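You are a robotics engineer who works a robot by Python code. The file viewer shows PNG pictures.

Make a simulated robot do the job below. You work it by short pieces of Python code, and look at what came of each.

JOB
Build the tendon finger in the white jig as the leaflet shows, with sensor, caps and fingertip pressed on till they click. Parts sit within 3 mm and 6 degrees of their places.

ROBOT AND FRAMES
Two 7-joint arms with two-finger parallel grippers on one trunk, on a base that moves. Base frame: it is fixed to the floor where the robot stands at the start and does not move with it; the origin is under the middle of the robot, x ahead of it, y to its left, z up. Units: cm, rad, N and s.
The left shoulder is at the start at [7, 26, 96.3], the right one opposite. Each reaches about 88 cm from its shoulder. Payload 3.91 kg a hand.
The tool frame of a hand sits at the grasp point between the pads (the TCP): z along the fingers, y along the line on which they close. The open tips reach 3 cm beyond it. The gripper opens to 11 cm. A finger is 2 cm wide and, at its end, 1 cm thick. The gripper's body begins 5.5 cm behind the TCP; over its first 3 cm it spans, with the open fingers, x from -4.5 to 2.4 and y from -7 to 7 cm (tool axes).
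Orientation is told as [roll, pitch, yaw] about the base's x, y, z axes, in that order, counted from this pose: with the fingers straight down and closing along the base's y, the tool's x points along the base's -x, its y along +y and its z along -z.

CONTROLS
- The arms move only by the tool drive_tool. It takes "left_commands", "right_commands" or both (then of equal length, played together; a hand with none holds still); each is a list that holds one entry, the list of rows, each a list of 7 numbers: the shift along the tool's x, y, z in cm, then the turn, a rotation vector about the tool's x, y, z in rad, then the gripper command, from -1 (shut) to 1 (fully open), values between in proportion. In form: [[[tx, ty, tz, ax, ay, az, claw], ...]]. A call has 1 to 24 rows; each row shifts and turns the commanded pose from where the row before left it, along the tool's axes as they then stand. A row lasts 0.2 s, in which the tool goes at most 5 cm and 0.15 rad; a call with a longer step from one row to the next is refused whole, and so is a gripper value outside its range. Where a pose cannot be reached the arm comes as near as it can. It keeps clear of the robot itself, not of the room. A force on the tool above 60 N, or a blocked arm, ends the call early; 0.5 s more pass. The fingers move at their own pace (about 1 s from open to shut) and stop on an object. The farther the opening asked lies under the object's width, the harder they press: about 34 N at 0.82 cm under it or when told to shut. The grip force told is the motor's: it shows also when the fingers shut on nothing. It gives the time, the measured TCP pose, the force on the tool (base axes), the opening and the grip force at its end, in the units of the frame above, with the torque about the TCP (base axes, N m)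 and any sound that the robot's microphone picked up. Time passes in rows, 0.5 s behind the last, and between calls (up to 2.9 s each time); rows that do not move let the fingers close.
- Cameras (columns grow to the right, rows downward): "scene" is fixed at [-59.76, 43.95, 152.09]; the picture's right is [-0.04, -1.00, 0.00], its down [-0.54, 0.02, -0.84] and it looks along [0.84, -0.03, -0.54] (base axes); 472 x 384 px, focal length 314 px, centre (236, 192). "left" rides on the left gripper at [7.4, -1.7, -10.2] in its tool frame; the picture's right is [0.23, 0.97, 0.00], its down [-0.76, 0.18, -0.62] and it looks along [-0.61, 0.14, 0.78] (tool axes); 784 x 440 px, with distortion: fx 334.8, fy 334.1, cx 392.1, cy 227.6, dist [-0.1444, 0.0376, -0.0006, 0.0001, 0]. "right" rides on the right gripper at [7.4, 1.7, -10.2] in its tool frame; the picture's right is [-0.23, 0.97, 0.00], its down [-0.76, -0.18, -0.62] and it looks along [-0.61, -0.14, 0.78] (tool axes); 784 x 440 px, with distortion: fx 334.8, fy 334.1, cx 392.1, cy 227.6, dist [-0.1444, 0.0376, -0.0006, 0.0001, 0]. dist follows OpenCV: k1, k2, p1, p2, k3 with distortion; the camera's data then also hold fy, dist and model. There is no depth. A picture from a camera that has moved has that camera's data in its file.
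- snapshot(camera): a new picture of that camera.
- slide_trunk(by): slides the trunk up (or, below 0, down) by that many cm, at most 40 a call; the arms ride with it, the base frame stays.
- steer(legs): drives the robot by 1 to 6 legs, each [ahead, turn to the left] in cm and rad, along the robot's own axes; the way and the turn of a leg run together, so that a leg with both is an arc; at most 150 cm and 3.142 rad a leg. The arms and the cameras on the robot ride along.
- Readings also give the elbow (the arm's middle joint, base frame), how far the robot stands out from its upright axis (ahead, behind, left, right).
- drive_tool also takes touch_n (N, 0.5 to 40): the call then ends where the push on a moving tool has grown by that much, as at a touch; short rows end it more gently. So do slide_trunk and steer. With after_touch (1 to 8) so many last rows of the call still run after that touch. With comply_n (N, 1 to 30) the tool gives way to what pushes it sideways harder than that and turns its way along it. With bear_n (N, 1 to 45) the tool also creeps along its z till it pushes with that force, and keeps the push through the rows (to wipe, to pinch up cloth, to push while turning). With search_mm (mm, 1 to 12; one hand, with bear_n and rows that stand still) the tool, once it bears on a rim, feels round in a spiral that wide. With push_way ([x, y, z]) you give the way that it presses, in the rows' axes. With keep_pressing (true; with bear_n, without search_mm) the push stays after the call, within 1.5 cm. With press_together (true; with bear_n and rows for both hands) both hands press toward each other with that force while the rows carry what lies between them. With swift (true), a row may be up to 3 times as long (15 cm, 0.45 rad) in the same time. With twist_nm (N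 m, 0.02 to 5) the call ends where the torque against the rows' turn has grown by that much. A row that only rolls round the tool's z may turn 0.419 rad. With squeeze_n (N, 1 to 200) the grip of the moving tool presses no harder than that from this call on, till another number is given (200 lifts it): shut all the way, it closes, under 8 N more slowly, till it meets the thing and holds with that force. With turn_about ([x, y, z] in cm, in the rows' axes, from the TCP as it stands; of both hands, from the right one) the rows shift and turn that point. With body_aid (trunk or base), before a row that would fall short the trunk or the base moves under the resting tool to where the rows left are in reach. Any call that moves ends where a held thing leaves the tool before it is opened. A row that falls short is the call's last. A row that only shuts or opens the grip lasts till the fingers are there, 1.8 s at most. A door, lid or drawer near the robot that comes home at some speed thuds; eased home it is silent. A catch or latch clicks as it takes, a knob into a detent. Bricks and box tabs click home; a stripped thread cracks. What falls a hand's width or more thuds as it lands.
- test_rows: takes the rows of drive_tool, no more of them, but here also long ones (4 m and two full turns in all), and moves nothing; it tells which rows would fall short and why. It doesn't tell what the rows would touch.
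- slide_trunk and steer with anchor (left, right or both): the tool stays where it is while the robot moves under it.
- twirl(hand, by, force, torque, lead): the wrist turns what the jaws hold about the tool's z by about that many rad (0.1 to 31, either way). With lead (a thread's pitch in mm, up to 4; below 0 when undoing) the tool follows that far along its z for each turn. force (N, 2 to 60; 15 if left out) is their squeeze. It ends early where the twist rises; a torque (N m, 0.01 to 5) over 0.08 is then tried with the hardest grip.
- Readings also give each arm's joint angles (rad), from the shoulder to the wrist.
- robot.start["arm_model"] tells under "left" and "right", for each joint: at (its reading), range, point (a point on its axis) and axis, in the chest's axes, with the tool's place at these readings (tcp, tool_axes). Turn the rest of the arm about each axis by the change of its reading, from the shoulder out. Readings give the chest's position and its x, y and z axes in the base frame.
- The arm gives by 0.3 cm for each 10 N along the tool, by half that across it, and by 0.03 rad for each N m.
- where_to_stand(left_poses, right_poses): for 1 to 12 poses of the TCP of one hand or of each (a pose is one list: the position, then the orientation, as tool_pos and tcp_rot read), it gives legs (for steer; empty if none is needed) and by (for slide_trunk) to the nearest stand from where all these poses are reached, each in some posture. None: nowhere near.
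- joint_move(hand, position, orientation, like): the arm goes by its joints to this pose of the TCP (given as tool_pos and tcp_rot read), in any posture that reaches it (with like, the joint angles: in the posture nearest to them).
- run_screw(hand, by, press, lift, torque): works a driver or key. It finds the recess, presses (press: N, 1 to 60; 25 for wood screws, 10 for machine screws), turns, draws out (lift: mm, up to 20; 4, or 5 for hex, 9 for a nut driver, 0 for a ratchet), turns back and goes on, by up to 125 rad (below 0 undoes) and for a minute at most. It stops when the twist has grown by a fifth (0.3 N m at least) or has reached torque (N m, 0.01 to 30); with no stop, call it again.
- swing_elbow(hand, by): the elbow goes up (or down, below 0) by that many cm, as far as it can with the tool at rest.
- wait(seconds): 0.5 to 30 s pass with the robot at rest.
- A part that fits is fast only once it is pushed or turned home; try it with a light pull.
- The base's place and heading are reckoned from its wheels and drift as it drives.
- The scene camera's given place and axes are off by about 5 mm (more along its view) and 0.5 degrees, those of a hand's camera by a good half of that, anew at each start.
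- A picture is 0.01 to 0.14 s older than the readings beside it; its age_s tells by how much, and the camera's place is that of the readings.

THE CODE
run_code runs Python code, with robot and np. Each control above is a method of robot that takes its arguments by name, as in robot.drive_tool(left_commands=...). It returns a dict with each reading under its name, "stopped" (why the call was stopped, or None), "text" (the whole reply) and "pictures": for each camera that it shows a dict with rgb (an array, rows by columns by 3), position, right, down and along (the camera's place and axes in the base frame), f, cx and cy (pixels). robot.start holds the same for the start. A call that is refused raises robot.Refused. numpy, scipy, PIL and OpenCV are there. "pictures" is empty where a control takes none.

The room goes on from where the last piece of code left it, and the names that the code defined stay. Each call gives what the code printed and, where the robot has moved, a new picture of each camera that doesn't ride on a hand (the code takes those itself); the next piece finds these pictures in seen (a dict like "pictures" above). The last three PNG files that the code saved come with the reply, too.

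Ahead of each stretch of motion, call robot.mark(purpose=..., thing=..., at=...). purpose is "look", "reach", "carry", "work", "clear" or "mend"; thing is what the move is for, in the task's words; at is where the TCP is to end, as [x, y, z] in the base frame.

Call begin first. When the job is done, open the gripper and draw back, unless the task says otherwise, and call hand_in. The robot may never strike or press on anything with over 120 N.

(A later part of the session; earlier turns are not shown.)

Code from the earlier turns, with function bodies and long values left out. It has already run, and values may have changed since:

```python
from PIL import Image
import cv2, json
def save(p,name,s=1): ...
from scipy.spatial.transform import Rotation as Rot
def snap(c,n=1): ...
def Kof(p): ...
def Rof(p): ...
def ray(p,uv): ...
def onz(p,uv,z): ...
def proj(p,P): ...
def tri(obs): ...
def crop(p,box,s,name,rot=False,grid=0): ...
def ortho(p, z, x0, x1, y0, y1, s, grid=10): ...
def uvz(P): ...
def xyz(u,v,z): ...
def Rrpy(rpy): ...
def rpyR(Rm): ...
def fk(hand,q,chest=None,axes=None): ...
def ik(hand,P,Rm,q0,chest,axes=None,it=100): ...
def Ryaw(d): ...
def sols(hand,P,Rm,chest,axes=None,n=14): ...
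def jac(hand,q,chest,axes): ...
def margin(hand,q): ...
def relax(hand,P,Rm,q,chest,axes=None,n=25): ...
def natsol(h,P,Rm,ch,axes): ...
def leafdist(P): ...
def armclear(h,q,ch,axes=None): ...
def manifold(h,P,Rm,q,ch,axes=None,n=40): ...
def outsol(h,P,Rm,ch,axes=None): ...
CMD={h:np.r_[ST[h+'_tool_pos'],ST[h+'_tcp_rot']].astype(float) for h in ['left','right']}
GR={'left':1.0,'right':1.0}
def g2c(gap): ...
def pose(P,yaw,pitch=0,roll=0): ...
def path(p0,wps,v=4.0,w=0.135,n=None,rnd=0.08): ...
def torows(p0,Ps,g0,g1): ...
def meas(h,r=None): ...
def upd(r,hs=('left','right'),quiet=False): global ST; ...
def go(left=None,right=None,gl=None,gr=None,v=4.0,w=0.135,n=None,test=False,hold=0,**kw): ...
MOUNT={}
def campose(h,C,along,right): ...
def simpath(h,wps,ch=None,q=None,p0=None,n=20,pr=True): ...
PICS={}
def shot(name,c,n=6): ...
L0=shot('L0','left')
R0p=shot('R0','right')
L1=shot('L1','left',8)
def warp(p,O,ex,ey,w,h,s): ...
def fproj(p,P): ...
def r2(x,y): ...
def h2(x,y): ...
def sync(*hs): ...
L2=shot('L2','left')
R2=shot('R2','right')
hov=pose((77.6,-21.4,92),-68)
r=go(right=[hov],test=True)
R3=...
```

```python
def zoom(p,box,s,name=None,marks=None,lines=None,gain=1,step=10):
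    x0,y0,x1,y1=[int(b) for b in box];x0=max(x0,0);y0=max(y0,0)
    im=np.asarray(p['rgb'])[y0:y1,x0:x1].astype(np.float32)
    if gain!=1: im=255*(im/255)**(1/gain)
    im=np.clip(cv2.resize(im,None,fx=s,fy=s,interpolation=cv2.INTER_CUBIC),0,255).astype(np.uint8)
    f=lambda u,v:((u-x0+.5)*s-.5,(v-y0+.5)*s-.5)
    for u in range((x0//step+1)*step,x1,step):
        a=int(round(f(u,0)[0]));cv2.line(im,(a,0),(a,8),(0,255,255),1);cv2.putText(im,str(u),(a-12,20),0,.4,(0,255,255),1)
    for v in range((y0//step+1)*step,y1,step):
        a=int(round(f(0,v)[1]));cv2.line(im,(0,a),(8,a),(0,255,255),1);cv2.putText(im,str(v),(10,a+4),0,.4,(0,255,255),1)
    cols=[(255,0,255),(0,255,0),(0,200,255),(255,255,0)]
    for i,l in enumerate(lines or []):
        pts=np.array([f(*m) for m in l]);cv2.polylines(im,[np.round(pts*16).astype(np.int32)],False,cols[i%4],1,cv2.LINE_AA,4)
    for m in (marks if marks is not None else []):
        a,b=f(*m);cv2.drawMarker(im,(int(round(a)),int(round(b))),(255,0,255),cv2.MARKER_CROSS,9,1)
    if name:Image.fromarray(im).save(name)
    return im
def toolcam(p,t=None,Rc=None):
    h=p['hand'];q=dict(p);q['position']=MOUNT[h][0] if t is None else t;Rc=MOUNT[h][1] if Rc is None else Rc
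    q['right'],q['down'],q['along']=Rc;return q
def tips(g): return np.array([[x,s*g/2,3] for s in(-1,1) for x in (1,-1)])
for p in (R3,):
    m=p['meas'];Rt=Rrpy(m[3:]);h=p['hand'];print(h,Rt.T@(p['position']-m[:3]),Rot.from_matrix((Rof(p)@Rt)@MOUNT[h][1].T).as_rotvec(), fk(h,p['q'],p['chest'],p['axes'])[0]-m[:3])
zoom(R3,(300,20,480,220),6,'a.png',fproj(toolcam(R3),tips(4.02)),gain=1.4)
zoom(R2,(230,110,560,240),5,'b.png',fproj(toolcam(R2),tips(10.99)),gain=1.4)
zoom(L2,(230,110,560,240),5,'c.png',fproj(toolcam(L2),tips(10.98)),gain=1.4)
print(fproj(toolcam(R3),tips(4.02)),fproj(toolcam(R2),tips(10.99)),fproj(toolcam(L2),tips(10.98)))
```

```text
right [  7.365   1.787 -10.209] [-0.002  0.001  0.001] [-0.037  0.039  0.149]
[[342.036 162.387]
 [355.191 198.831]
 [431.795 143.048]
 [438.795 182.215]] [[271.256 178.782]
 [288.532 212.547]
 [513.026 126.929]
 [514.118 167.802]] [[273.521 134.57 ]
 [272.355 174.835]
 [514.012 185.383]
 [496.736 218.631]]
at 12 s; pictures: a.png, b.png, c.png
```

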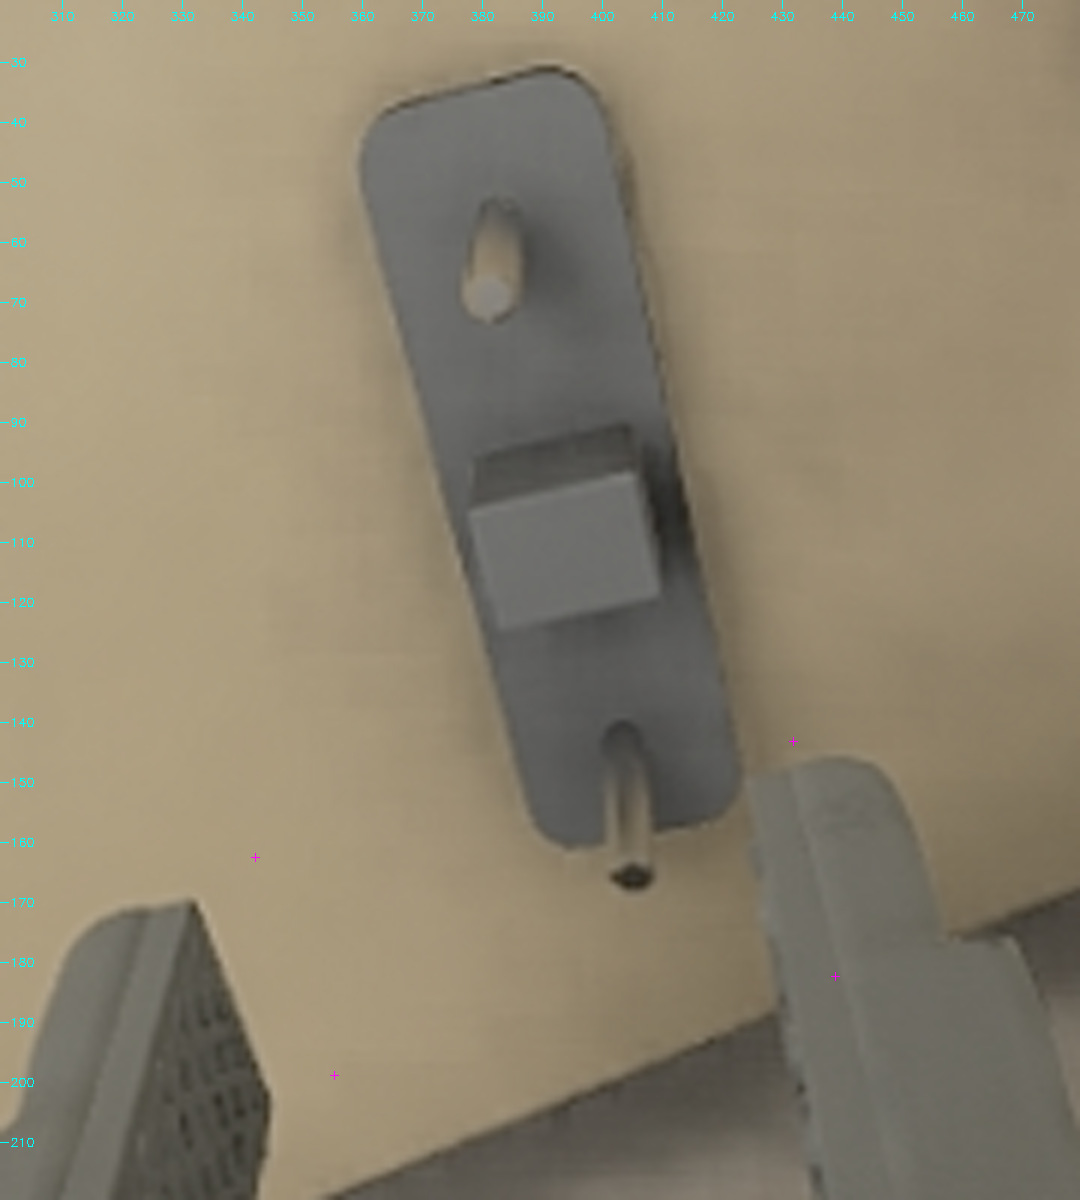

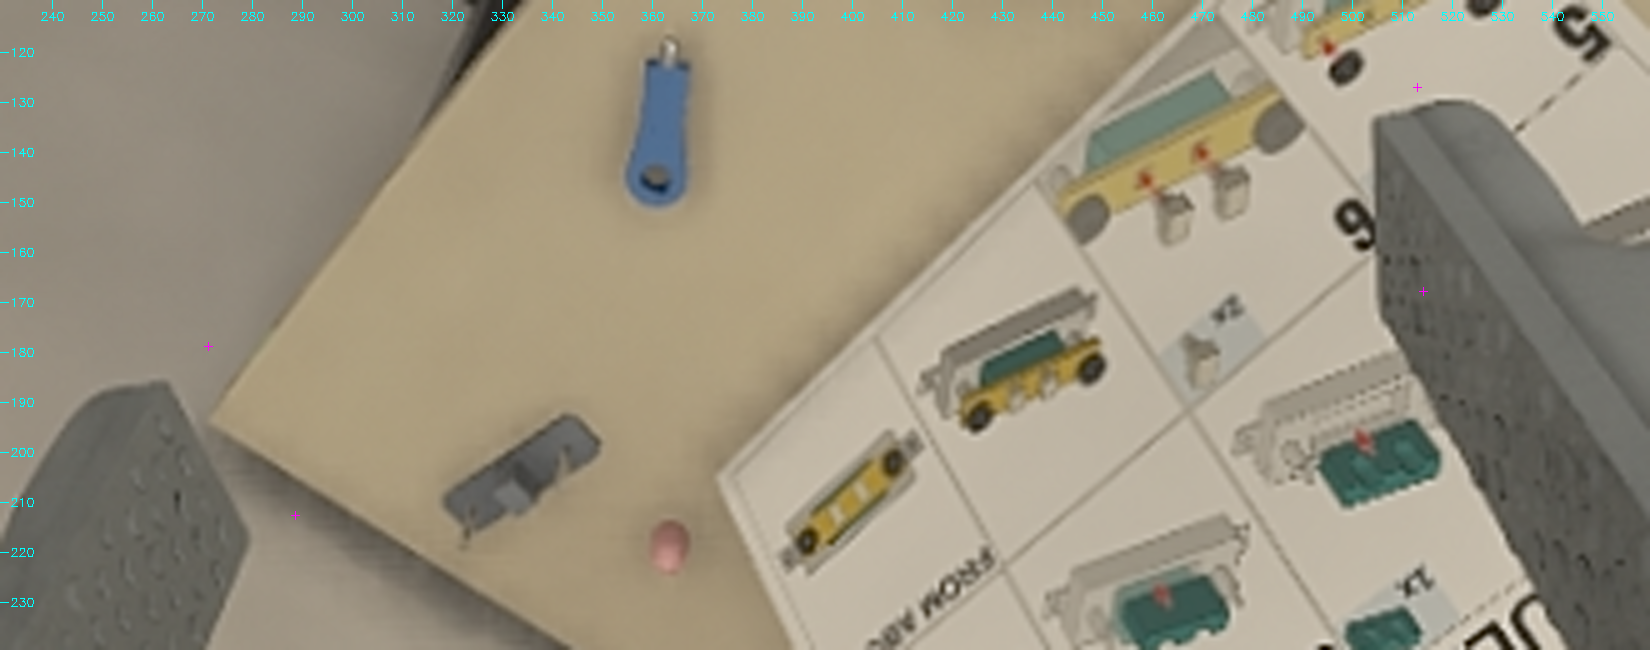

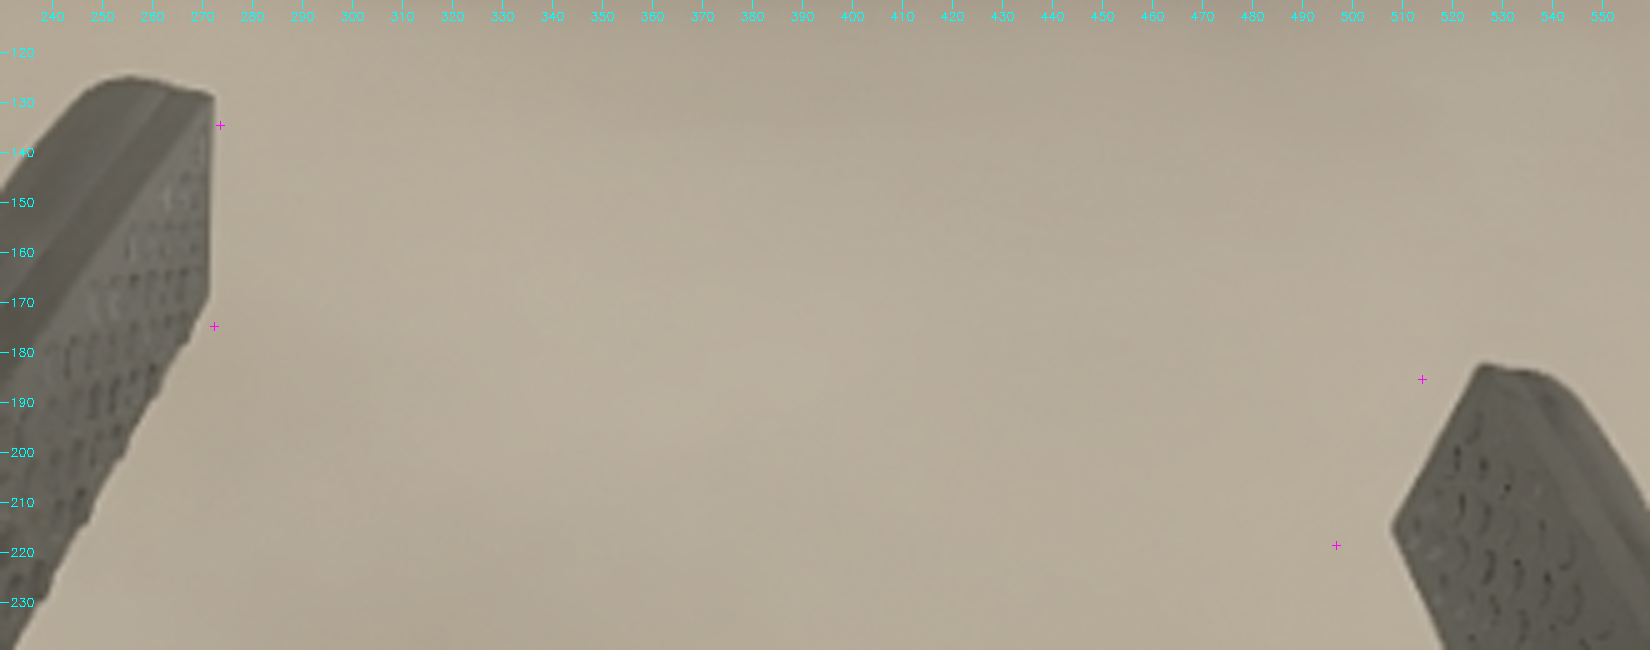

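```python
def sheet(items,name,half=10,s=10,cols=7,gain=1.4):
    tiles=[]
    for lab,p,uv in items:
        M=np.array([[s,0,(half-uv[0])*s],[0,s,(half-uv[1])*s]],np.float32)
        im=255*(np.asarray(p['rgb']).astype(np.float32)/255)**(1/gain)
        t=np.clip(cv2.warpAffine(im,M,(2*half*s,2*half*s),flags=cv2.INTER_CUBIC),0,255).astype(np.uint8)
        cv2.drawMarker(t,(half*s,half*s),(255,0,255),cv2.MARKER_CROSS,11,1);cv2.putText(t,lab,(2,12),0,.45,(0,255,255),1);t[:,0]=0;t[0]=0;tiles.append(t)
    while len(tiles)%cols:tiles.append(np.zeros_like(tiles[0]))
    Image.fromarray(np.vstack([np.hstack(tiles[i:i+cols]) for i in range(0,len(tiles),cols)])).save(name)
OBS={}
def add(pic,**k):
    for n,uv in k.items():OBS[(pic,n)]=np.array(uv,float)
add('L0',yh1=h2(267,138),k1=h2(599,406),k2=h2(527,500),ch1=h2(625,152),ch2=h2(741,191),bh=h2(780,367),bush1=h2(811,269),chip=h2(833,80),jFL=h2(104,134),jBL=h2(219,257),jBR=h2(54,360),pFL=h2(81,221),pBL=h2(126,263),oh=h2(932,402))
add('L1',bush1=r2(1426,646),chip=r2(1481,777),bh=r2(1409,598),ch2=r2(1534,729))
add('R0',yh1=h2(1180,234),yh2=h2(1260,350),ch1=h2(1480,139),k1=h2(1402,357),k2=h2(1314,463),jBR=(340+637/5-.5,300-280/5-.5),blh=h2(743,555))
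add('R0',jBR=(600-637/5-.5,300-280/5-.5),jFR=(600-797/5-.5,300-401/5-.5),pBR=(600-623/5-.5,300-366/5-.5),pFR=(600-680/5-.5,300-412/5-.5))
add('R2',yh2=h2(1118,97),k1=h2(1235,107),k2=h2(1182,209),bh=h2(1350,31),oh=h2(1460,9),jFL=h2(958,22),jBL=h2(1011,82),jBR=h2(878,213),jFR=h2(827,165),pFL=h2(929,90),pBL=h2(949,111),pBR=h2(880,181),pFR=h2(861,161),blh=(360.8,145.5),pinF=(322.3,218),blk=(332,209.2))
add('R3',pinF=(405,165.7),pinN=(381.3,69),blk=(393.7,111.3))
add('L2',s1=h2(351,582),s2=h2(600,625),s3=h2(1133,690),s4=h2(1294,703),Ap=(272.4,128.4),Am=(271.3,168.7),Bp=(525.5,182),Bm=(508,215))
add('R2',s1=h2(321,684),s2=h2(471,668),s3=h2(954,599),s4=h2(1174,560),Ap=(262.7,185.7),Am=(279.5,217),Bp=(504.3,133.3),Bm=(505.6,172.5))
add('R3',Ap=(331.7,169.7),Am=(345,203),Bp=(423.8,148.8))
ks=list(OBS);sheet([(a+' '+b,PICS[a],OBS[a,b]) for a,b in ks[:35]],'a.png');sheet([(a+' '+b,PICS[a],OBS[a,b]) for a,b in ks[35:]],'b.png')
```

```text
at 12 s; pictures: a.png, b.png
```

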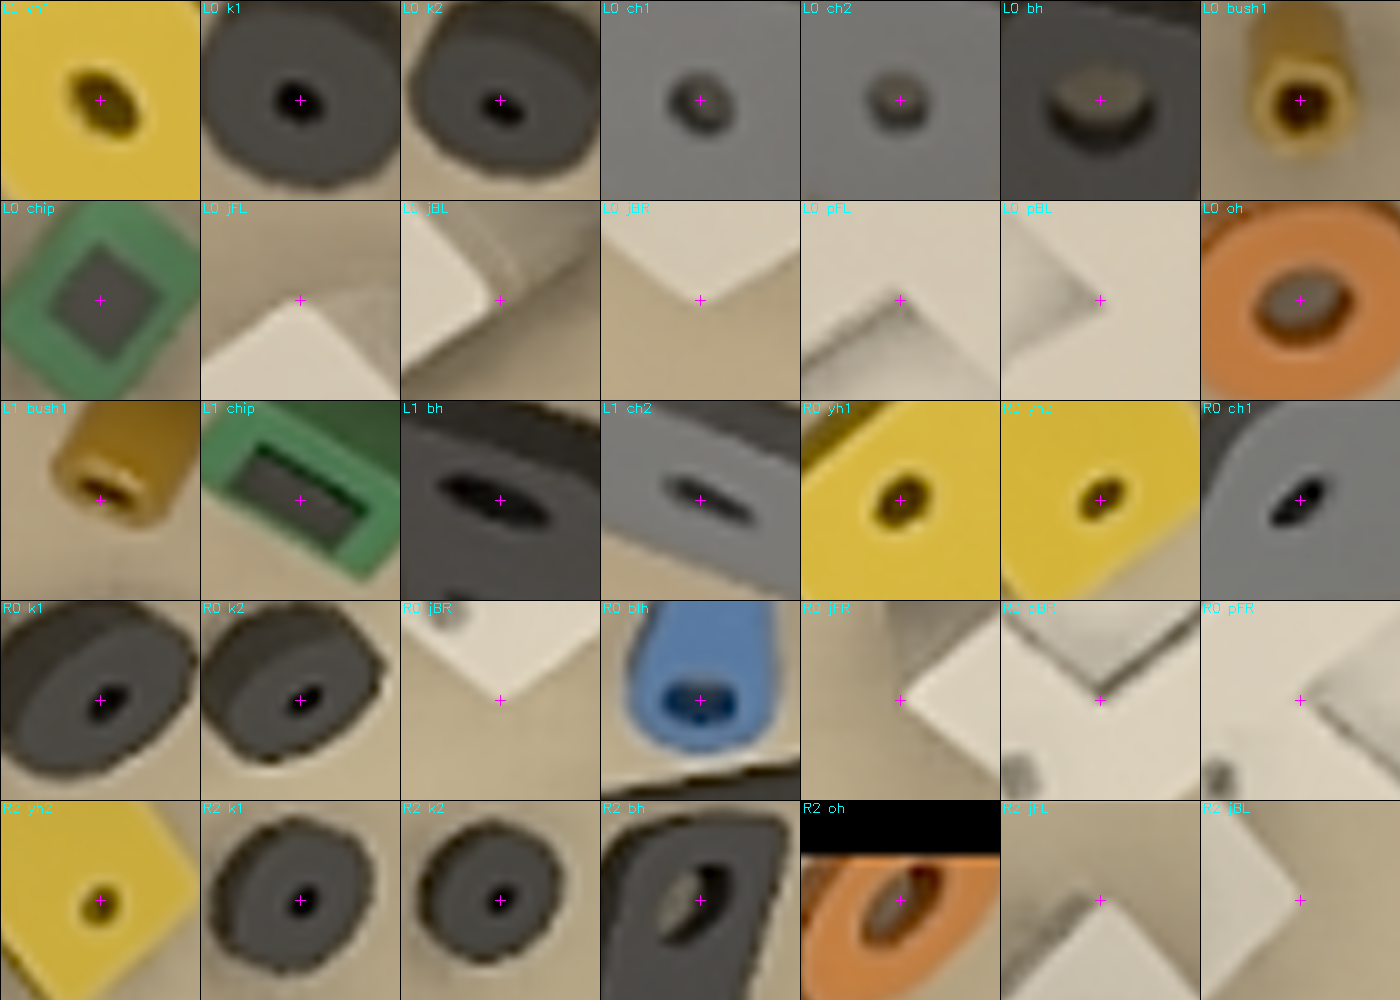

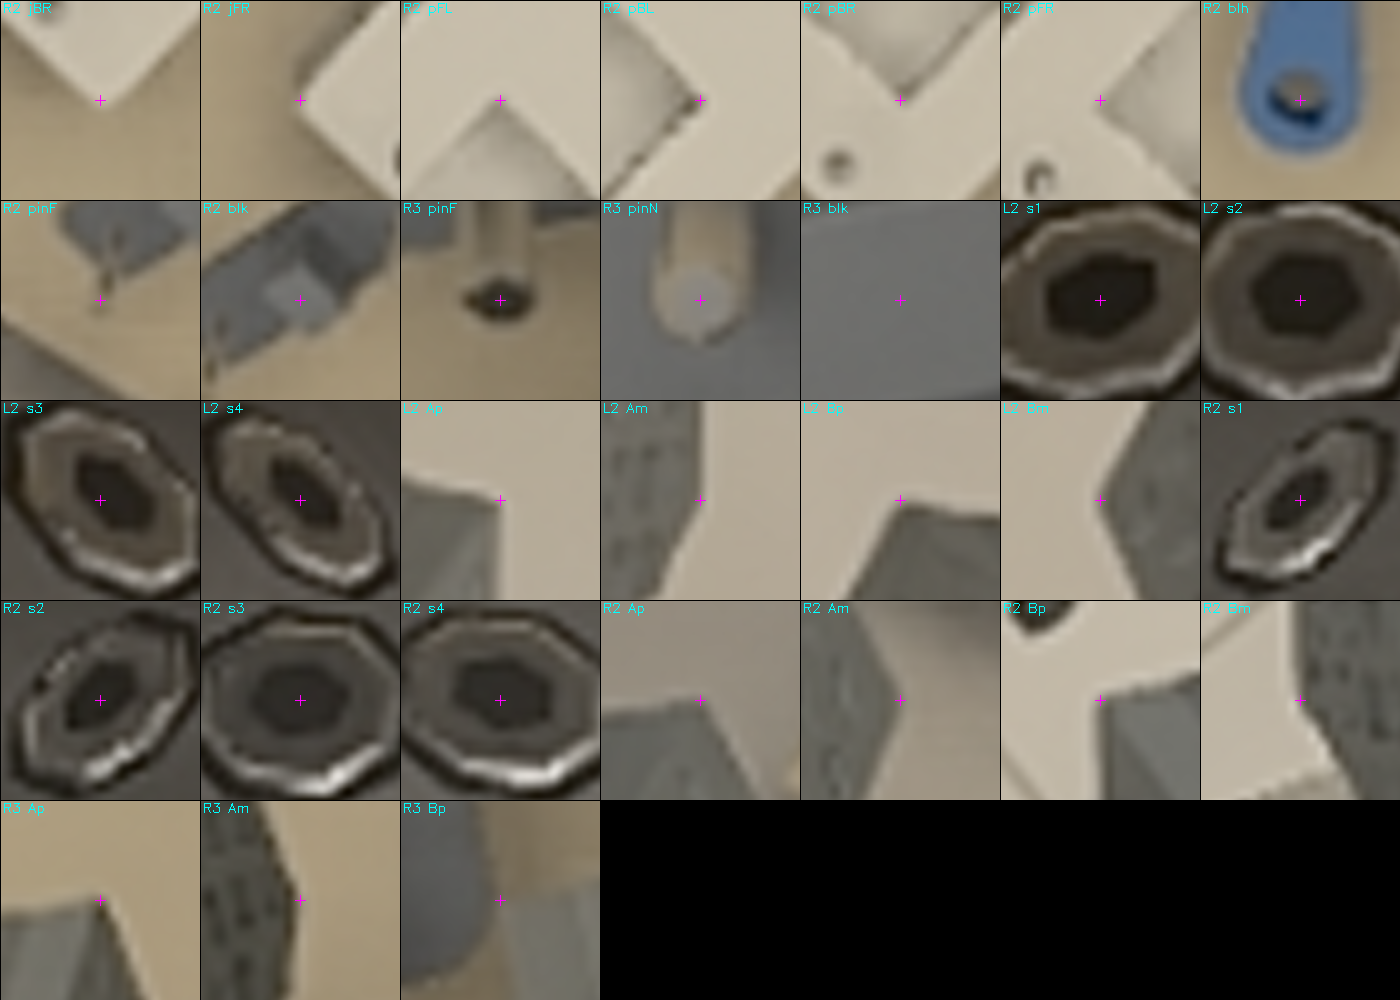

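```python
from scipy.optimize import least_squares
def adj(pic,**k):
    for n,d in k.items():OBS[(pic,n)]=OBS[(pic,n)]+np.array(d)/10
adj('L0',yh1=(5,4),k1=(0,2),k2=(3,8),ch1=(1,4),ch2=(-1,2),bh=(2,9),bush1=(1,4),chip=(5,4),jFL=(0,-5),jBL=(-6,1),jBR=(0,7),pFL=(-2,-10),pBL=(8,10),oh=(5,7))
adj('L1',bush1=(6,-6),chip=(-4,2),bh=(-5,1),ch2=(9,0))
adj('R0',yh1=(2,1),yh2=(2,-1),ch1=(0,3),k1=(6,2),k2=(3,0),blh=(0,2),pBR=(0,-3),pFR=(7,2))
adj('R2',yh2=(0,5),k1=(2,1),k2=(2,-1),bh=(-7,3),oh=(2,5),jFL=(3,-2),jBR=(2,8),jFR=(-2,3),pFL=(-2,0),blh=(0,-2),pinF=(2,5))
adj('L2',s1=(2,-4),s2=(6,-4),s3=(14,-6),s4=(7,-6));adj('R2',s1=(-2,-2),s2=(1,-4),s3=(0,0),s4=(3,-5),Bp=(-2,-3))
def nominal(h):
    s=1 if h=='left' else -1;az=np.radians(13.17);ti=np.radians(38.57)
    al=np.array([-np.sin(ti)*np.cos(az),s*np.sin(ti)*np.sin(az),np.cos(ti)]);ri=np.array([s*np.sin(az),np.cos(az),0])
    return np.array([7.4,-s*1.73,-10.2]),np.array([ri,np.cross(al,ri),al])
NOM={h:nominal(h) for h in('left','right')}
def orth(M): u,s,vt=np.linalg.svd(M);return u@vt
def tool_from_cam(p):
    t,Rc=NOM[p['hand']];Rt=orth(Rof(p).T@Rc);return np.array(p['position'])-Rt@t,Rt
def tool_from_meas(p): return p['meas'][:3],Rrpy(p['meas'][3:])
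GF=['s1','s2','s3','s4','Ap','Am','Bp','Bm']
def gpoint(n,g,gap):
    if n[0]=='s': i=int(n[1]);return np.array([g[0],[0,-g[2],-g[3],g[3],g[2]][i],g[1] if i in(1,4) else g[4]])
    return np.array([g[5]*(1 if n[1]=='p' else -1),(gap/2+g[6])*(-1 if n[0]=='A' else 1),3.0])
def mkcam(p,P,Rt,t,Rc):
    q=dict(p);q['position']=P+Rt@t;q['right'],q['down'],q['along']=Rc@Rt.T;q['P']=P;q['Rt']=Rt;return q
rv=lambda v:cv2.Rodrigues(np.asarray(v,float))[0]
PRE=['L0','L1','R0'];CAL={};PTS={};CAM={};EXTRA=[]
def BA(sc_=(.05,.001),sm=(.08,.0015),verbose=True,spx=.35):
    cnt={}
    for a,b in OBS: cnt.setdefault(b,[]).append(a)
    names=[b for b in cnt if b not in GF and len(cnt[b])>1];pics=sorted({a for a,b in OBS})
    X0=[tri([(PICS[a],OBS[a,b]) for a in cnt[b]])[0] for b in names]
    x0=np.r_[np.zeros(12),[2.4,-7,3.8,2,-7,1,0],np.zeros(3),np.zeros(12),np.zeros(6*len(pics)),np.ravel(X0)]
    o=34;o2=o+6*len(pics);TC={a:tool_from_cam(PICS[a]) for a in pics};TM={a:tool_from_meas(PICS[a]) for a in pics}
    by={a:[b for (aa,b) in OBS if aa==a and (b in GF or b in names)] for a in pics};ix={b:i for i,b in enumerate(names)}
    D={a:(TM[a][0]-TC[a][0],Rot.from_matrix(TM[a][1]@TC[a][1].T).as_rotvec()) for a in pics}
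    def f(x,out=False):
        M={h:(NOM[h][0]+x[6*i:6*i+3],NOM[h][1]@rv(x[6*i+3:6*i+6])) for i,h in enumerate(('left','right'))}
        g=x[12:19];X=x[o2:].reshape(-1,3)
        res=[x[0:3]/.3,x[3:6]/.006,x[6:9]/.3,x[9:12]/.006,[(g[5]-1)/.05,g[6]/.05,(g[0]-2.4)/.3],x[19:22]/[.3,.3,.006],x[22:34]/np.tile([.1]*3+[.002]*3,2)];cams={};er={}
        for i,a in enumerate(pics):
            p=PICS[a];d=x[o+6*i:o+6*i+6];P=TC[a][0]+d[:3];Rt=rv(d[3:])@TC[a][1];k=22+6*(p['hand']=='right')
            res+=[(d[:3]-Rt@x[k:k+3])/sc_[0],(d[3:]-Rt@x[k+3:k+6])/sc_[1],(d[:3]-D[a][0])/sm[0],(d[3:]-D[a][1])/sm[1]]
            if a in PRE: Q=rv([0,0,x[21]]);P=Q@P+[x[19],x[20],0];Rt=Q@Rt
            c=mkcam(p,P,Rt,*M[p['hand']]);cams[a]=c
            if not by[a]:continue
            W=np.array([P+Rt@gpoint(b,g,p['gap']) if b in GF else X[ix[b]] for b in by[a]])
            e=fproj(c,W)-np.array([OBS[a,b] for b in by[a]]);res.append(e.ravel()/spx);er[a]=e
        if out:return M,g,X,cams,er
        return np.concatenate(res)
    s=least_squares(f,x0,loss='soft_l1',f_scale=2.5,x_scale='jac',max_nfev=25)
    M,g,X,cams,er=f(s.x,True);CAL.update(M);CAL['g']=g;CAL['x']=s.x;PTS.update(dict(zip(names,X)));CAM.update(cams)
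    sd=np.sqrt(np.diag(np.linalg.pinv(s.jac.T@s.jac)))
    print('cost',round(2*s.cost,1),'dof',len(s.fun)-len(s.x))
    if verbose:
        print('L',s.x[:6],sd[:6]);print('R',s.x[6:12],sd[6:12]);print('g',g,'drift',s.x[19:22],'camoff',s.x[22:34])
        for i,a in enumerate(pics):
            if a in er:print(a,s.x[o+6*i:o+6*i+3],(s.x[o+6*i+3:o+6*i+6]*1e3).round(1),'rms %.2f'%np.sqrt((er[a]**2).mean()),[(b,e.round(1).tolist()) for b,e in zip(by[a],er[a]) if np.abs(e).max()>.9])
    CAL['sd']={b:sd[o2+3*i:o2+3*i+3] for i,b in enumerate(names)}
def showp(*ns):
    for b in ns or PTS:print(b,PTS[b],uvz(PTS[b]),CAL['sd'].get(b))
BA();showp()
```

```text
cost 187.9 dof 99
L [-0.196 -0.297  0.28   0.001  0.01  -0.004] [0.062 0.026 0.07  0.001 0.004 0.001]
R [ 0.204  0.289 -0.342  0.011  0.004  0.004] [0.064 0.024 0.073 0.001 0.003 0.001]
g [ 2.502 -6.605  4.584  2.511 -6.611  0.973  0.215] drift [ 0.221 -0.028 -0.001] camoff [-0.11   0.012 -0.062  0.    -0.    -0.001  0.12  -0.031  0.057  0.
 -0.     0.   ]
L0 [0.043 0.017 0.067] [-0.6 -0.   0.5] rms 0.16 []
L1 [0.111 0.047 0.12 ] [-0.7 -0.9  0.7] rms 0.17 []
L2 [0.091 0.032 0.137] [-0.3  0.1  0.3] rms 0.52 [('Ap', [-1.0, -0.0]), ('Bp', [1.0, 0.0])]
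R0 [-0.123 -0.026 -0.059] [-0.3  0.2  0.1] rms 0.12 []
R2 [-0.161 -0.022 -0.07 ] [-0.2 -0.1 -0.4] rms 0.38 [('Bp', [1.4, 0.5]), ('Bm', [1.2, -0.8])]
R3 [-0.082  0.081 -0.052] [-0.3  0.2  0.2] rms 1.11 [('Ap', [-0.9, 0.1]), ('Am', [-1.2, 0.8]), ('Bp', [3.0, 0.4])]
yh1 [43.223 24.334 81.268] [49.363 -4.858 81.268] [0.184 0.095 0.138]
k1 [55.7   42.829 82.163] [70.192  3.135 82.163] [0.183 0.098 0.174]
k2 [64.898 38.331 82.225] [75.147 -5.825 82.225] [0.187 0.096 0.198]
ch1 [40.659 42.93  81.325] [57.93  11.845 81.325] [0.188 0.101 0.144]
ch2 [41.373 48.813 81.309] [61.889 16.254 81.309] [0.197 0.106 0.144]
bh [50.938 53.087 81.675] [72.175 14.27  81.675] [0.188 0.104 0.164]
bush1 [44.315 53.225 82.335] [66.829 18.181 82.335] [0.196 0.105 0.15 ]
chip [35.201 51.985 81.89 ] [58.652 22.393 81.89 ] [0.198 0.107 0.122]
jFL [43.925 16.886 82.796] [ 45.667 -11.362  82.796] [0.177 0.086 0.145]
jBL [49.698 21.027 82.884] [ 52.771 -11.281  82.884] [0.178 0.086 0.156]
jBR [59.295  7.557 82.986] [ 52.906 -27.82   82.986] [0.178 0.082 0.183]
pFL [48.935 13.655 82.857] [ 47.917 -16.882  82.857] [0.177 0.086 0.158]
pBL [51.201 15.3   82.893] [ 50.717 -16.835  82.893] [0.178 0.088 0.163]
oh [51.149 62.594 81.852] [77.802 21.936 81.852] [0.195 0.159 0.234]
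yh2 [53.147 31.461 81.448] [61.581 -4.713 81.448] [0.2   0.142 0.247]
blh [64.414 -9.596 81.408] [ 47.261 -44.807  81.408] [0.232 0.116 0.292]
jFR [53.647  3.483 82.943] [ 45.943 -27.918  82.943] [0.201 0.085 0.256]
pBR [56.192  8.227 82.759] [ 50.749 -25.491  82.759] [0.204 0.088 0.253]
pFR [53.826  6.768 83.275] [ 47.974 -25.33   83.275] [0.199 0.087 0.25 ]
pinF [ 79.065 -23.136  84.133] [ 51.496 -64.302  84.133] [0.089 0.234 0.478]
blk [ 77.92  -20.36   82.632] [ 52.15  -61.372  82.632] [0.069 0.155 0.474]
at 12 s; pictures: none, as the robot has not moved
```

```python
SRC='''
def BA(sc_=(.05,.001),sm=(.08,.0015),verbose=True,spx=.35):
    cnt={}
    for a,b in OBS: cnt.setdefault(b,[]).append(a)
    names=[b for b in cnt if b not in GF and len(cnt[b])>1];pics=sorted({a for a,b in OBS})
    X0=[PTS[b] if b in PTS else tri([(PICS[a],OBS[a,b]) for a in cnt[b]])[0] for b in names]
    x0=np.r_[CAL['x'][:34],np.zeros(6*len(pics)),np.ravel(X0)]
    o=34;o2=o+6*len(pics);TC={a:tool_from_cam(PICS[a]) for a in pics};TM={a:tool_from_meas(PICS[a]) for a in pics}
    by={a:[b for (aa,b) in OBS if aa==a and (b in GF or b in names)] for a in pics};ix={b:i for i,b in enumerate(names)}
    D={a:(TM[a][0]-TC[a][0],Rot.from_matrix(TM[a][1]@TC[a][1].T).as_rotvec()) for a in pics}
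    def f(x,out=False):
        M={h:(NOM[h][0]+x[6*i:6*i+3],NOM[h][1]@rv(x[6*i+3:6*i+6])) for i,h in enumerate(('left','right'))}
        g=x[12:19];X=x[o2:].reshape(-1,3)
        res=[x[0:3]/.3,x[3:6]/.006,x[6:9]/.3,x[9:12]/.006,[(g[5]-1)/.1,g[6]/.5,(g[0]-2.4)/.3],x[19:22]/[.3,.3,.006],x[22:34]/np.tile([.2]*3+[.002]*3,2)];cams={};er={}
        for grp in EXTRA:
            zz=np.array([X[ix[b],2] for b in grp if b in ix])
            if len(zz)>1:res.append((zz-zz.mean())/.01)
        for i,a in enumerate(pics):
            p=PICS[a];d=x[o+6*i:o+6*i+6];P=TC[a][0]+d[:3];Rt=rv(d[3:])@TC[a][1];k=22+6*(p['hand']=='right')
            res+=[(d[:3]-Rt@x[k:k+3])/sc_[0],(d[3:]-Rt@x[k+3:k+6])/sc_[1],(d[:3]-D[a][0])/sm[0],(d[3:]-D[a][1])/sm[1]]
            if a in PRE: Q=rv([0,0,x[21]]);P=Q@P+[x[19],x[20],0];Rt=Q@Rt
            c=mkcam(p,P,Rt,*M[p['hand']]);cams[a]=c
            if not by[a]:continue
            W=np.array([P+Rt@gpoint(b,g,p['gap']) if b in GF else X[ix[b]] for b in by[a]])
            e=fproj(c,W)-np.array([OBS[a,b] for b in by[a]]);res.append(e.ravel()/spx);er[a]=e
        if out:return M,g,X,cams,er
        return np.concatenate(res)
    s=least_squares(f,x0,loss='soft_l1',f_scale=2.5,x_scale='jac',max_nfev=14)
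    M,g,X,cams,er=f(s.x,True);CAL.update(M);CAL['g']=g;CAL['x']=s.x;PTS.update(dict(zip(names,X)));CAM.update(cams)
    sd=np.sqrt(np.diag(np.linalg.pinv(s.jac.T@s.jac)))
    print('cost',round(2*s.cost,1),'dof',len(s.fun)-len(s.x))
    if verbose:
        print('L',s.x[:6],sd[:6]);print('R',s.x[6:12],sd[6:12]);print('g',g,'drift',s.x[19:22],'camoff',s.x[22:34])
        for i,a in enumerate(pics):
            k=22+6*(PICS[a]['hand']=='right')
            if a in er:print(a,s.x[o+6*i:o+6*i+3]-cams[a]['Rt']@s.x[k:k+3],(s.x[o+6*i+3:o+6*i+6]*1e3).round(1),'rms %.2f'%np.sqrt((er[a]**2).mean()),[(b,e.round(1).tolist()) for b,e in zip(by[a],er[a]) if np.abs(e).max()>.9])
    CAL['sd']={b:sd[o2+3*i:o2+3*i+3] for i,b in enumerate(names)}
'''
exec(SRC)
EXTRA[:]=[['jFL','jBL','jBR','jFR','pFL','pBL','pBR','pFR'],['k1','k2'],['yh1','yh2'],['ch1','ch2']]
BA();showp('jFL','pFL','pBL','pBR','pFR','ch1','bush1','blk','pinF')
def cal(p):
    h=p['hand'];k=22+6*(h=='right');x=CAL['x'];Pc,Rc=tool_from_cam(p);Pm,Rm=tool_from_meas(p)
    Pc=Pc+Rc@x[k:k+3];Rc=Rc@rv(x[k+3:k+6])
    w=WM;P=Pc+(Pm-Pc)*w;Rt=rv(Rot.from_matrix(Rm@Rc.T).as_rotvec()*w)@Rc
    return mkcam(p,P,Rt,*CAL[h])
WM=.28
def tcam(p): return toolcam(p,*CAL[p['hand']])
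```

```text
cost 58.9 dof 113
L [-0.378 -0.344  0.448  0.005  0.005 -0.001] [0.041 0.019 0.043 0.001 0.003 0.001]
R [ 0.026  0.33  -0.17   0.009  0.     0.001] [0.042 0.019 0.045 0.001 0.003 0.001]
g [ 2.342 -6.42   4.593  2.521 -6.421  0.959  0.096] drift [ 0.034 -0.063 -0.001] camoff [-0.117  0.018 -0.069 -0.     0.     0.     0.124 -0.033  0.077  0.
 -0.    -0.   ]
L0 [-0.011  0.029  0.01 ] [-0.1 -0.2 -0. ] rms 0.11 []
L1 [ 0.003 -0.015 -0.031] [-0.1  0.5 -0.2] rms 0.10 []
L2 [ 0.026 -0.002  0.031] [ 0.   0.5 -0.1] rms 0.14 []
R0 [-0.011  0.014 -0.02 ] [-0.2  0.6  0.2] rms 0.15 []
R2 [-0.025 -0.004 -0.   ] [ 0.  -0.3 -0.3] rms 0.23 [('Bm', [-0.1, -0.9])]
R3 [-0.001 -0.031  0.016] [-0.3  0.   0.3] rms 0.27 []
jFL [43.953 16.863 82.299] [ 45.676 -11.397  82.299] [0.143 0.08  0.118]
pFL [48.996 13.61  82.299] [ 47.942 -16.954  82.299] [0.145 0.079 0.118]
pBL [51.284 15.245 82.299] [ 50.753 -16.927  82.299] [0.147 0.078 0.118]
pBR [56.19   8.109 82.299] [ 50.679 -25.587  82.299] [0.156 0.081 0.118]
pFR [54.097  6.697 82.3  ] [ 48.155 -25.543  82.3  ] [0.153 0.083 0.118]
ch1 [40.655 42.993 80.822] [57.962 11.899 80.822] [0.153 0.097 0.103]
bush1 [44.326 53.378 81.837] [66.927 18.3   81.837] [0.162 0.102 0.122]
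blk [ 77.972 -20.578  82.118] [ 52.068 -61.579  82.118] [0.068 0.129 0.389]
pinF [ 79.138 -23.427  83.584] [ 51.389 -64.582  83.584] [0.083 0.194 0.397]
at 12 s; pictures: none, as the robot has not moved
```

```python
def top(c,C,z,half,s,name=None,yaw=0,gain=1.4,lines=None,hy=None):
    # top view about C; picture up = direction yaw, left = yaw+90; grid in cm about C
    a=np.radians(yaw);ex=np.array([np.cos(a),np.sin(a),0]);ey=np.array([-np.sin(a),np.cos(a),0]);C=np.array([C[0],C[1],z]);hy=hy or half
    im=warp(c,C+half*ex+hy*ey,-ey,-ex,2*hy,2*half,s);im=(255*(im/255.)**(1/gain)).astype(np.uint8);ov=im.copy()
    for k in range(-int(half),int(half)+1):
        t=int(round((half-k)*s-.5));cv2.line(ov,(0,t),(im.shape[1],t),(0,255,255),1)
    for k in range(-int(hy),int(hy)+1):
        t=int(round((hy-k)*s-.5));cv2.line(ov,(t,0),(t,im.shape[0]),(0,255,255),1)
    im=cv2.addWeighted(ov,.25,im,.75,0)
    for k in range(-int(half),int(half)+1):cv2.putText(im,str(k),(2,int((half-k)*s)-2),0,.4,(0,255,255),1)
    for k in range(-int(hy),int(hy)+1):cv2.putText(im,str(k),(int((hy-k)*s)+2,12),0,.4,(0,255,255),1)
    for l in lines or []:
        d=np.array(l)-C;pts=np.c_[(hy-d@ey)*s-.5,(half-d@ex)*s-.5];cv2.polylines(im,[np.round(pts*16).astype(np.int32)],False,(255,0,255),1,cv2.LINE_AA,4)
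    if name:Image.fromarray(im).save(name)
    return im
c=CAM['R3'];z6=lambda x,y:(300+(x+.5)/6-.5,20+(y+.5)/6-.5)
blk=[z6(468,510),z6(637,469),z6(661,594),z6(499,631)];bb=[z6(476,460),z6(630,424)]
for zt in (80.5,80.7):
    B=onz(c,bb,zt);print('base',B,np.linalg.norm(B[0]-B[1]))
for z in (82.2,82.4,82.6):
    B=onz(c,blk,z);print(z,B.mean(0),B[:2],np.linalg.norm(B-np.roll(B,1,0),axis=1))
for z in (83.5,83.8,84.1):
    B=onz(c,[(381.3,69),(405,165.7)],z);d=B[1]-B[0];print(z,B.mean(0),np.linalg.norm(d),np.degrees(np.arctan2(d[1],d[0])))
print(np.linalg.norm(PTS['ch1']-PTS['ch2']))
top(c,(77.95,-20.5),80.6,5,100,'a.png',yaw=-68,hy=3);
```

```text
base [[ 76.969 -20.267  80.5  ]
 [ 78.547 -19.625  80.5  ]] 1.703592261636796
base [[ 76.966 -20.206  80.7  ]
 [ 78.529 -19.57   80.7  ]] 1.68805924871075
82.2 [ 77.984 -20.555  82.2  ] [[ 76.934 -20.272  82.2  ]
 [ 78.549 -19.595  82.2  ]] [1.329 1.751 1.34  1.732]
82.4 [ 77.971 -20.487  82.4  ] [[ 76.931 -20.207  82.4  ]
 [ 78.53  -19.536  82.4  ]] [1.316 1.734 1.327 1.714]
82.6 [ 77.957 -20.418  82.6  ] [[ 76.928 -20.141  82.6  ]
 [ 78.511 -19.477  82.6  ]] [1.303 1.717 1.314 1.697]
83.5 [ 78.   -20.67  83.5 ] 6.070913719059935 -67.72891905859018
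83.8 [ 77.979 -20.559  83.8  ] 5.974728723856919 -67.72891905859012
84.1 [ 77.958 -20.447  84.1  ] 5.878543728653896 -67.72891905859021
5.991114422023677
at 12 s; pictures: a.png
```

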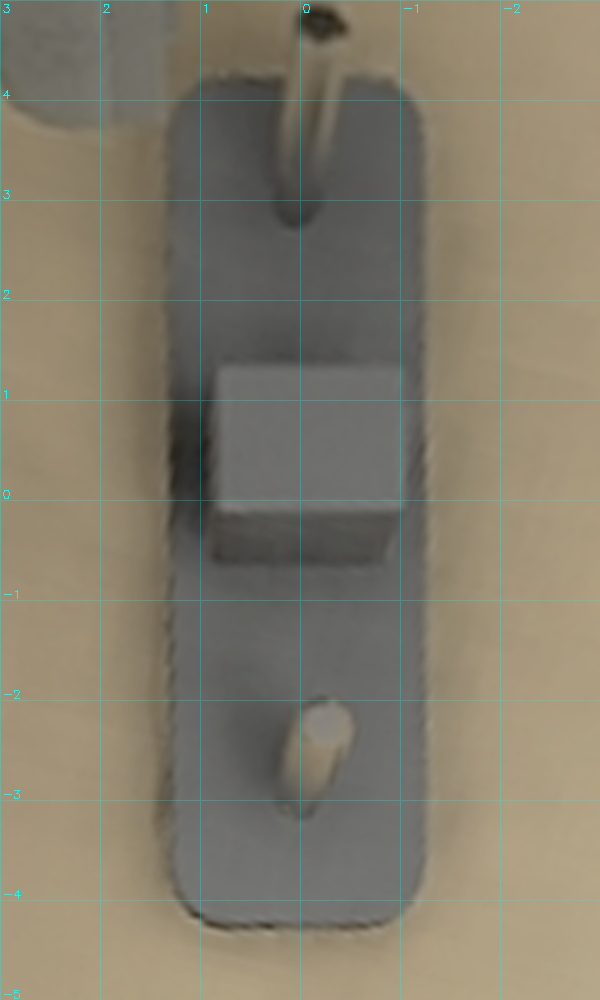

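```python
def est(h,p=None):
    if p is None:
        p=shot('_tmp',h,1)
    c=cal(p);m=np.r_[c['P'],rpyR(c['Rt'])];m[5]+=2*np.pi*np.round((CMD[h][5]-m[5])/(2*np.pi));return m
def chk(h,p=None,setc=False):
    m=est(h,p);print('est',h,m[:3],uvz(m[:3]),np.degrees(m[3:]).round(2),'minus cmd',(m-CMD[h])[:3],np.degrees((m-CMD[h])[3:]).round(2))
    if setc:CMD[h]=m
    return m
chk('right',R3,True)
robot.mark(purpose='reach',thing='finger frame with two pins',at=[77.98,-20.52,84.0])
go(right=[pose((77.95,-20.55,87.5),-67.7),pose((77.98,-20.52,84.0),-67.7)],gr=g2c(3.0),v=2.0)
R4=shot('R4','right');chk('right',R4)
zoom(R4,(290,60,490,280),5,'a.png',gain=1.4);
```

```text
est right [ 77.516 -21.32   92.097] [ 51.269 -61.925  92.097] [ -0.23  -0.14 -67.93] minus cmd [-0.084  0.08   0.097] [-0.23 -0.14  0.07]
t 14.0 stopped: None {"right joints allow a turn about the tool's z of": [6.283, -0.524]} chest [12.23, 0.01, 123.01]
  right pos [ 78.15 -20.66  84.12] uvz [ 52.167 -61.749  84.12 ] rpy [  0.4    0.11 -67.84] err [ 0.17  -0.14   0.12   0.007  0.002 -0.002] 
    F [-0.7, 0.1, 0.4] T [-0.05, -0.01, -0.01] gap 3.03 gf 0.0 q [1.58, 0.124, -2.328, 0.909, -0.927, 0.443, -2.595]
est right [ 78.139 -20.578  84.117] [ 52.205 -61.675  84.117] [  0.38   0.12 -67.79] minus cmd [ 0.159 -0.058  0.117] [ 0.38  0.12 -0.09]
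at 14 s; pictures: scene, a.png
```

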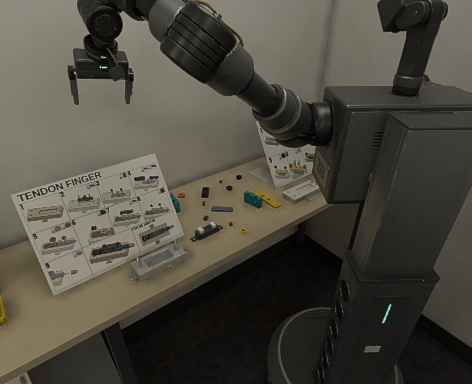

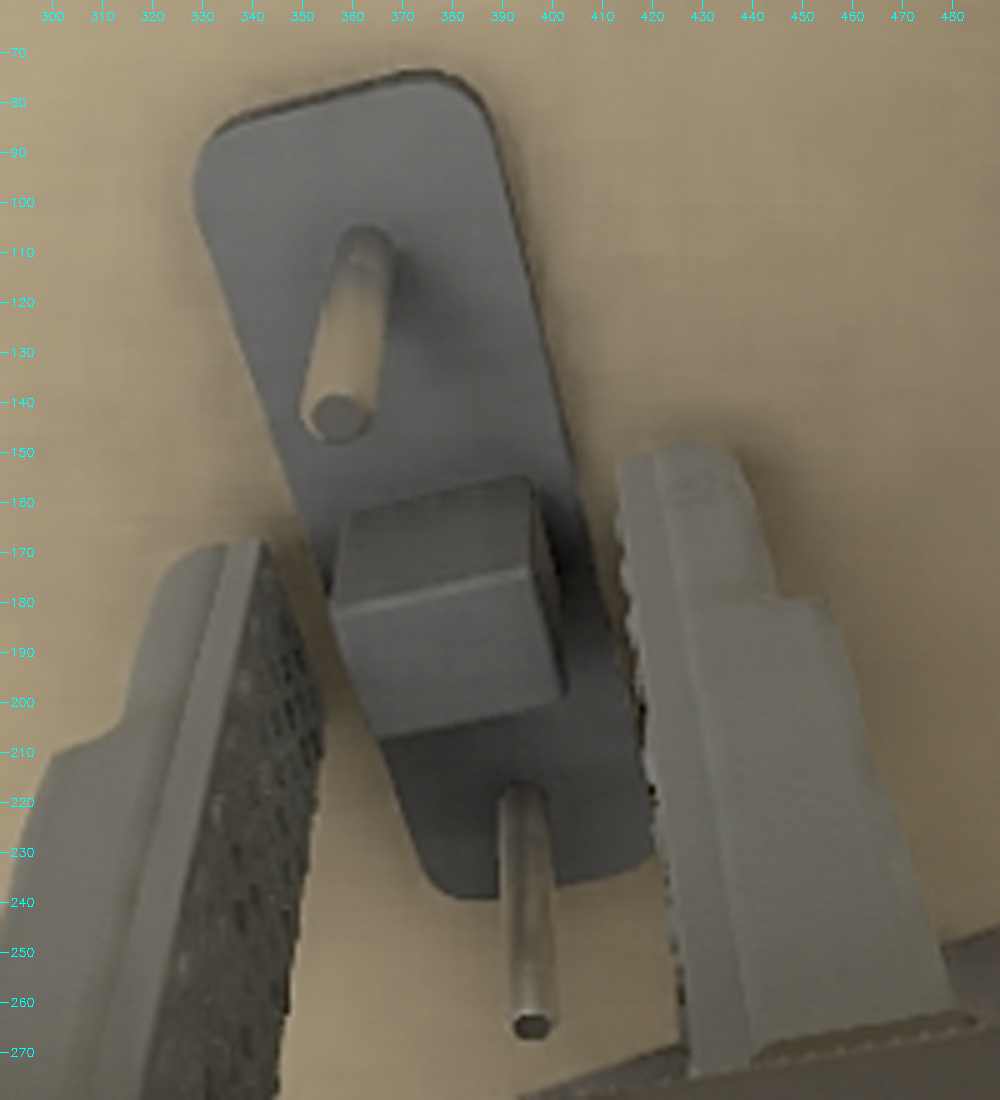

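```python
def zz(box,s): return lambda x,y:(box[0]+(x+.5)/s-.5,box[1]+(y+.5)/s-.5)
z5=zz((290,60),5)
add('R4',pinN=z5(337,417),pinF=z5(532,1026),Ap=z5(266,538),Am=z5(325,700),Bp=z5(616,460),b1=z5(330,610),b2=z5(529,567),b3=z5(565,697),b4=z5(383,738))
add('R3',b1=blk[0],b2=blk[1],b3=blk[2],b4=blk[3])
def grip(h,g,sq=None,n=1):
    kw={} if sq is None else {'squeeze_n':sq}
    r=robot.drive_tool(**{h+'_commands':[[[0,0,0,0,0,0,g]]*n]},**kw);GR[h]=g;return upd(r,[h])
r=grip('right',-1,25)
R5=shot('R5','right');chk('right',R5)
PK=np.mean([PTS[k] for k in('pFL','pBL','pBR','pFR')],0);print(PK,uvz(PK))
wp=[pose((77.6,-20.2,89.5),-67),pose((60,1.5,91),-58),pose((PK[0],PK[1],89),-55.2)]
t=go(right=wp,test=True)
if 1.2<r['right_finger_gap']<1.9 and 'every row' in t['text']:
    robot.mark(purpose='carry',thing='finger frame into the white jig',at=[float(PK[0]),float(PK[1]),85.9])
    go(right=wp,v=3.5)
    R6=shot('R6','right');chk('right',R6)
    zoom(R6,(220,0,540,280),4,'a.png',gain=1.2)
zoom(R5,(290,60,490,280),5,'b.png',gain=1.4);
```

```text
t 15.5 stopped: None {'left_mean force': [-0.16, 0.03, 0.26], 'right_mean force': [-0.04, -0.09, 0.22], "right joints allow a turn about the tool's z of": [6.283, -0.524]} chest [12.25, 0.01, 123.01]
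  right pos [ 78.18 -20.71  84.11] uvz [ 52.163 -61.807  84.11 ] rpy [  0.4    0.17 -67.84] err [ 0.2   -0.19   0.11   0.007  0.003 -0.002] 
    F [-0.3, 0.3, -0.4] T [0.06, 0.0, 0.02] gap 1.72 gf 20.7 q [1.58, 0.124, -2.33, 0.906, -0.927, 0.445, -2.597]
est right [ 78.165 -20.628  84.106] [ 52.197 -61.731  84.106] [  0.36   0.15 -67.78] minus cmd [ 0.185 -0.108  0.106] [ 0.36  0.15 -0.08]
[52.642 10.915 82.299] [ 49.382 -21.253  82.299]
13 rows; every row is in reach
t 19.1 stopped: None {"right joints allow a turn about the tool's z of": [4.887, -1.222]} chest [12.25, 0.02, 123.01]
  right pos [52.8  10.68 89.19] uvz [ 49.377 -21.536  89.19 ] rpy [  0.4   -0.06 -55.29] err [ 0.158 -0.235  0.19   0.007 -0.001 -0.002] 
    F [-0.1, -0.4, -1.1] T [-0.02, -0.02, 0.01] gap 1.72 gf 20.6 q [1.672, -0.337, -1.979, 1.525, -1.129, 0.106, -1.878]
est right [52.738 10.818 89.015] [ 49.405 -21.388  89.015] [  0.44   0.05 -55.34] minus cmd [ 0.096 -0.097  0.015] [ 0.44  0.05 -0.14]
at 19 s; pictures: scene, a.png, b.png
```

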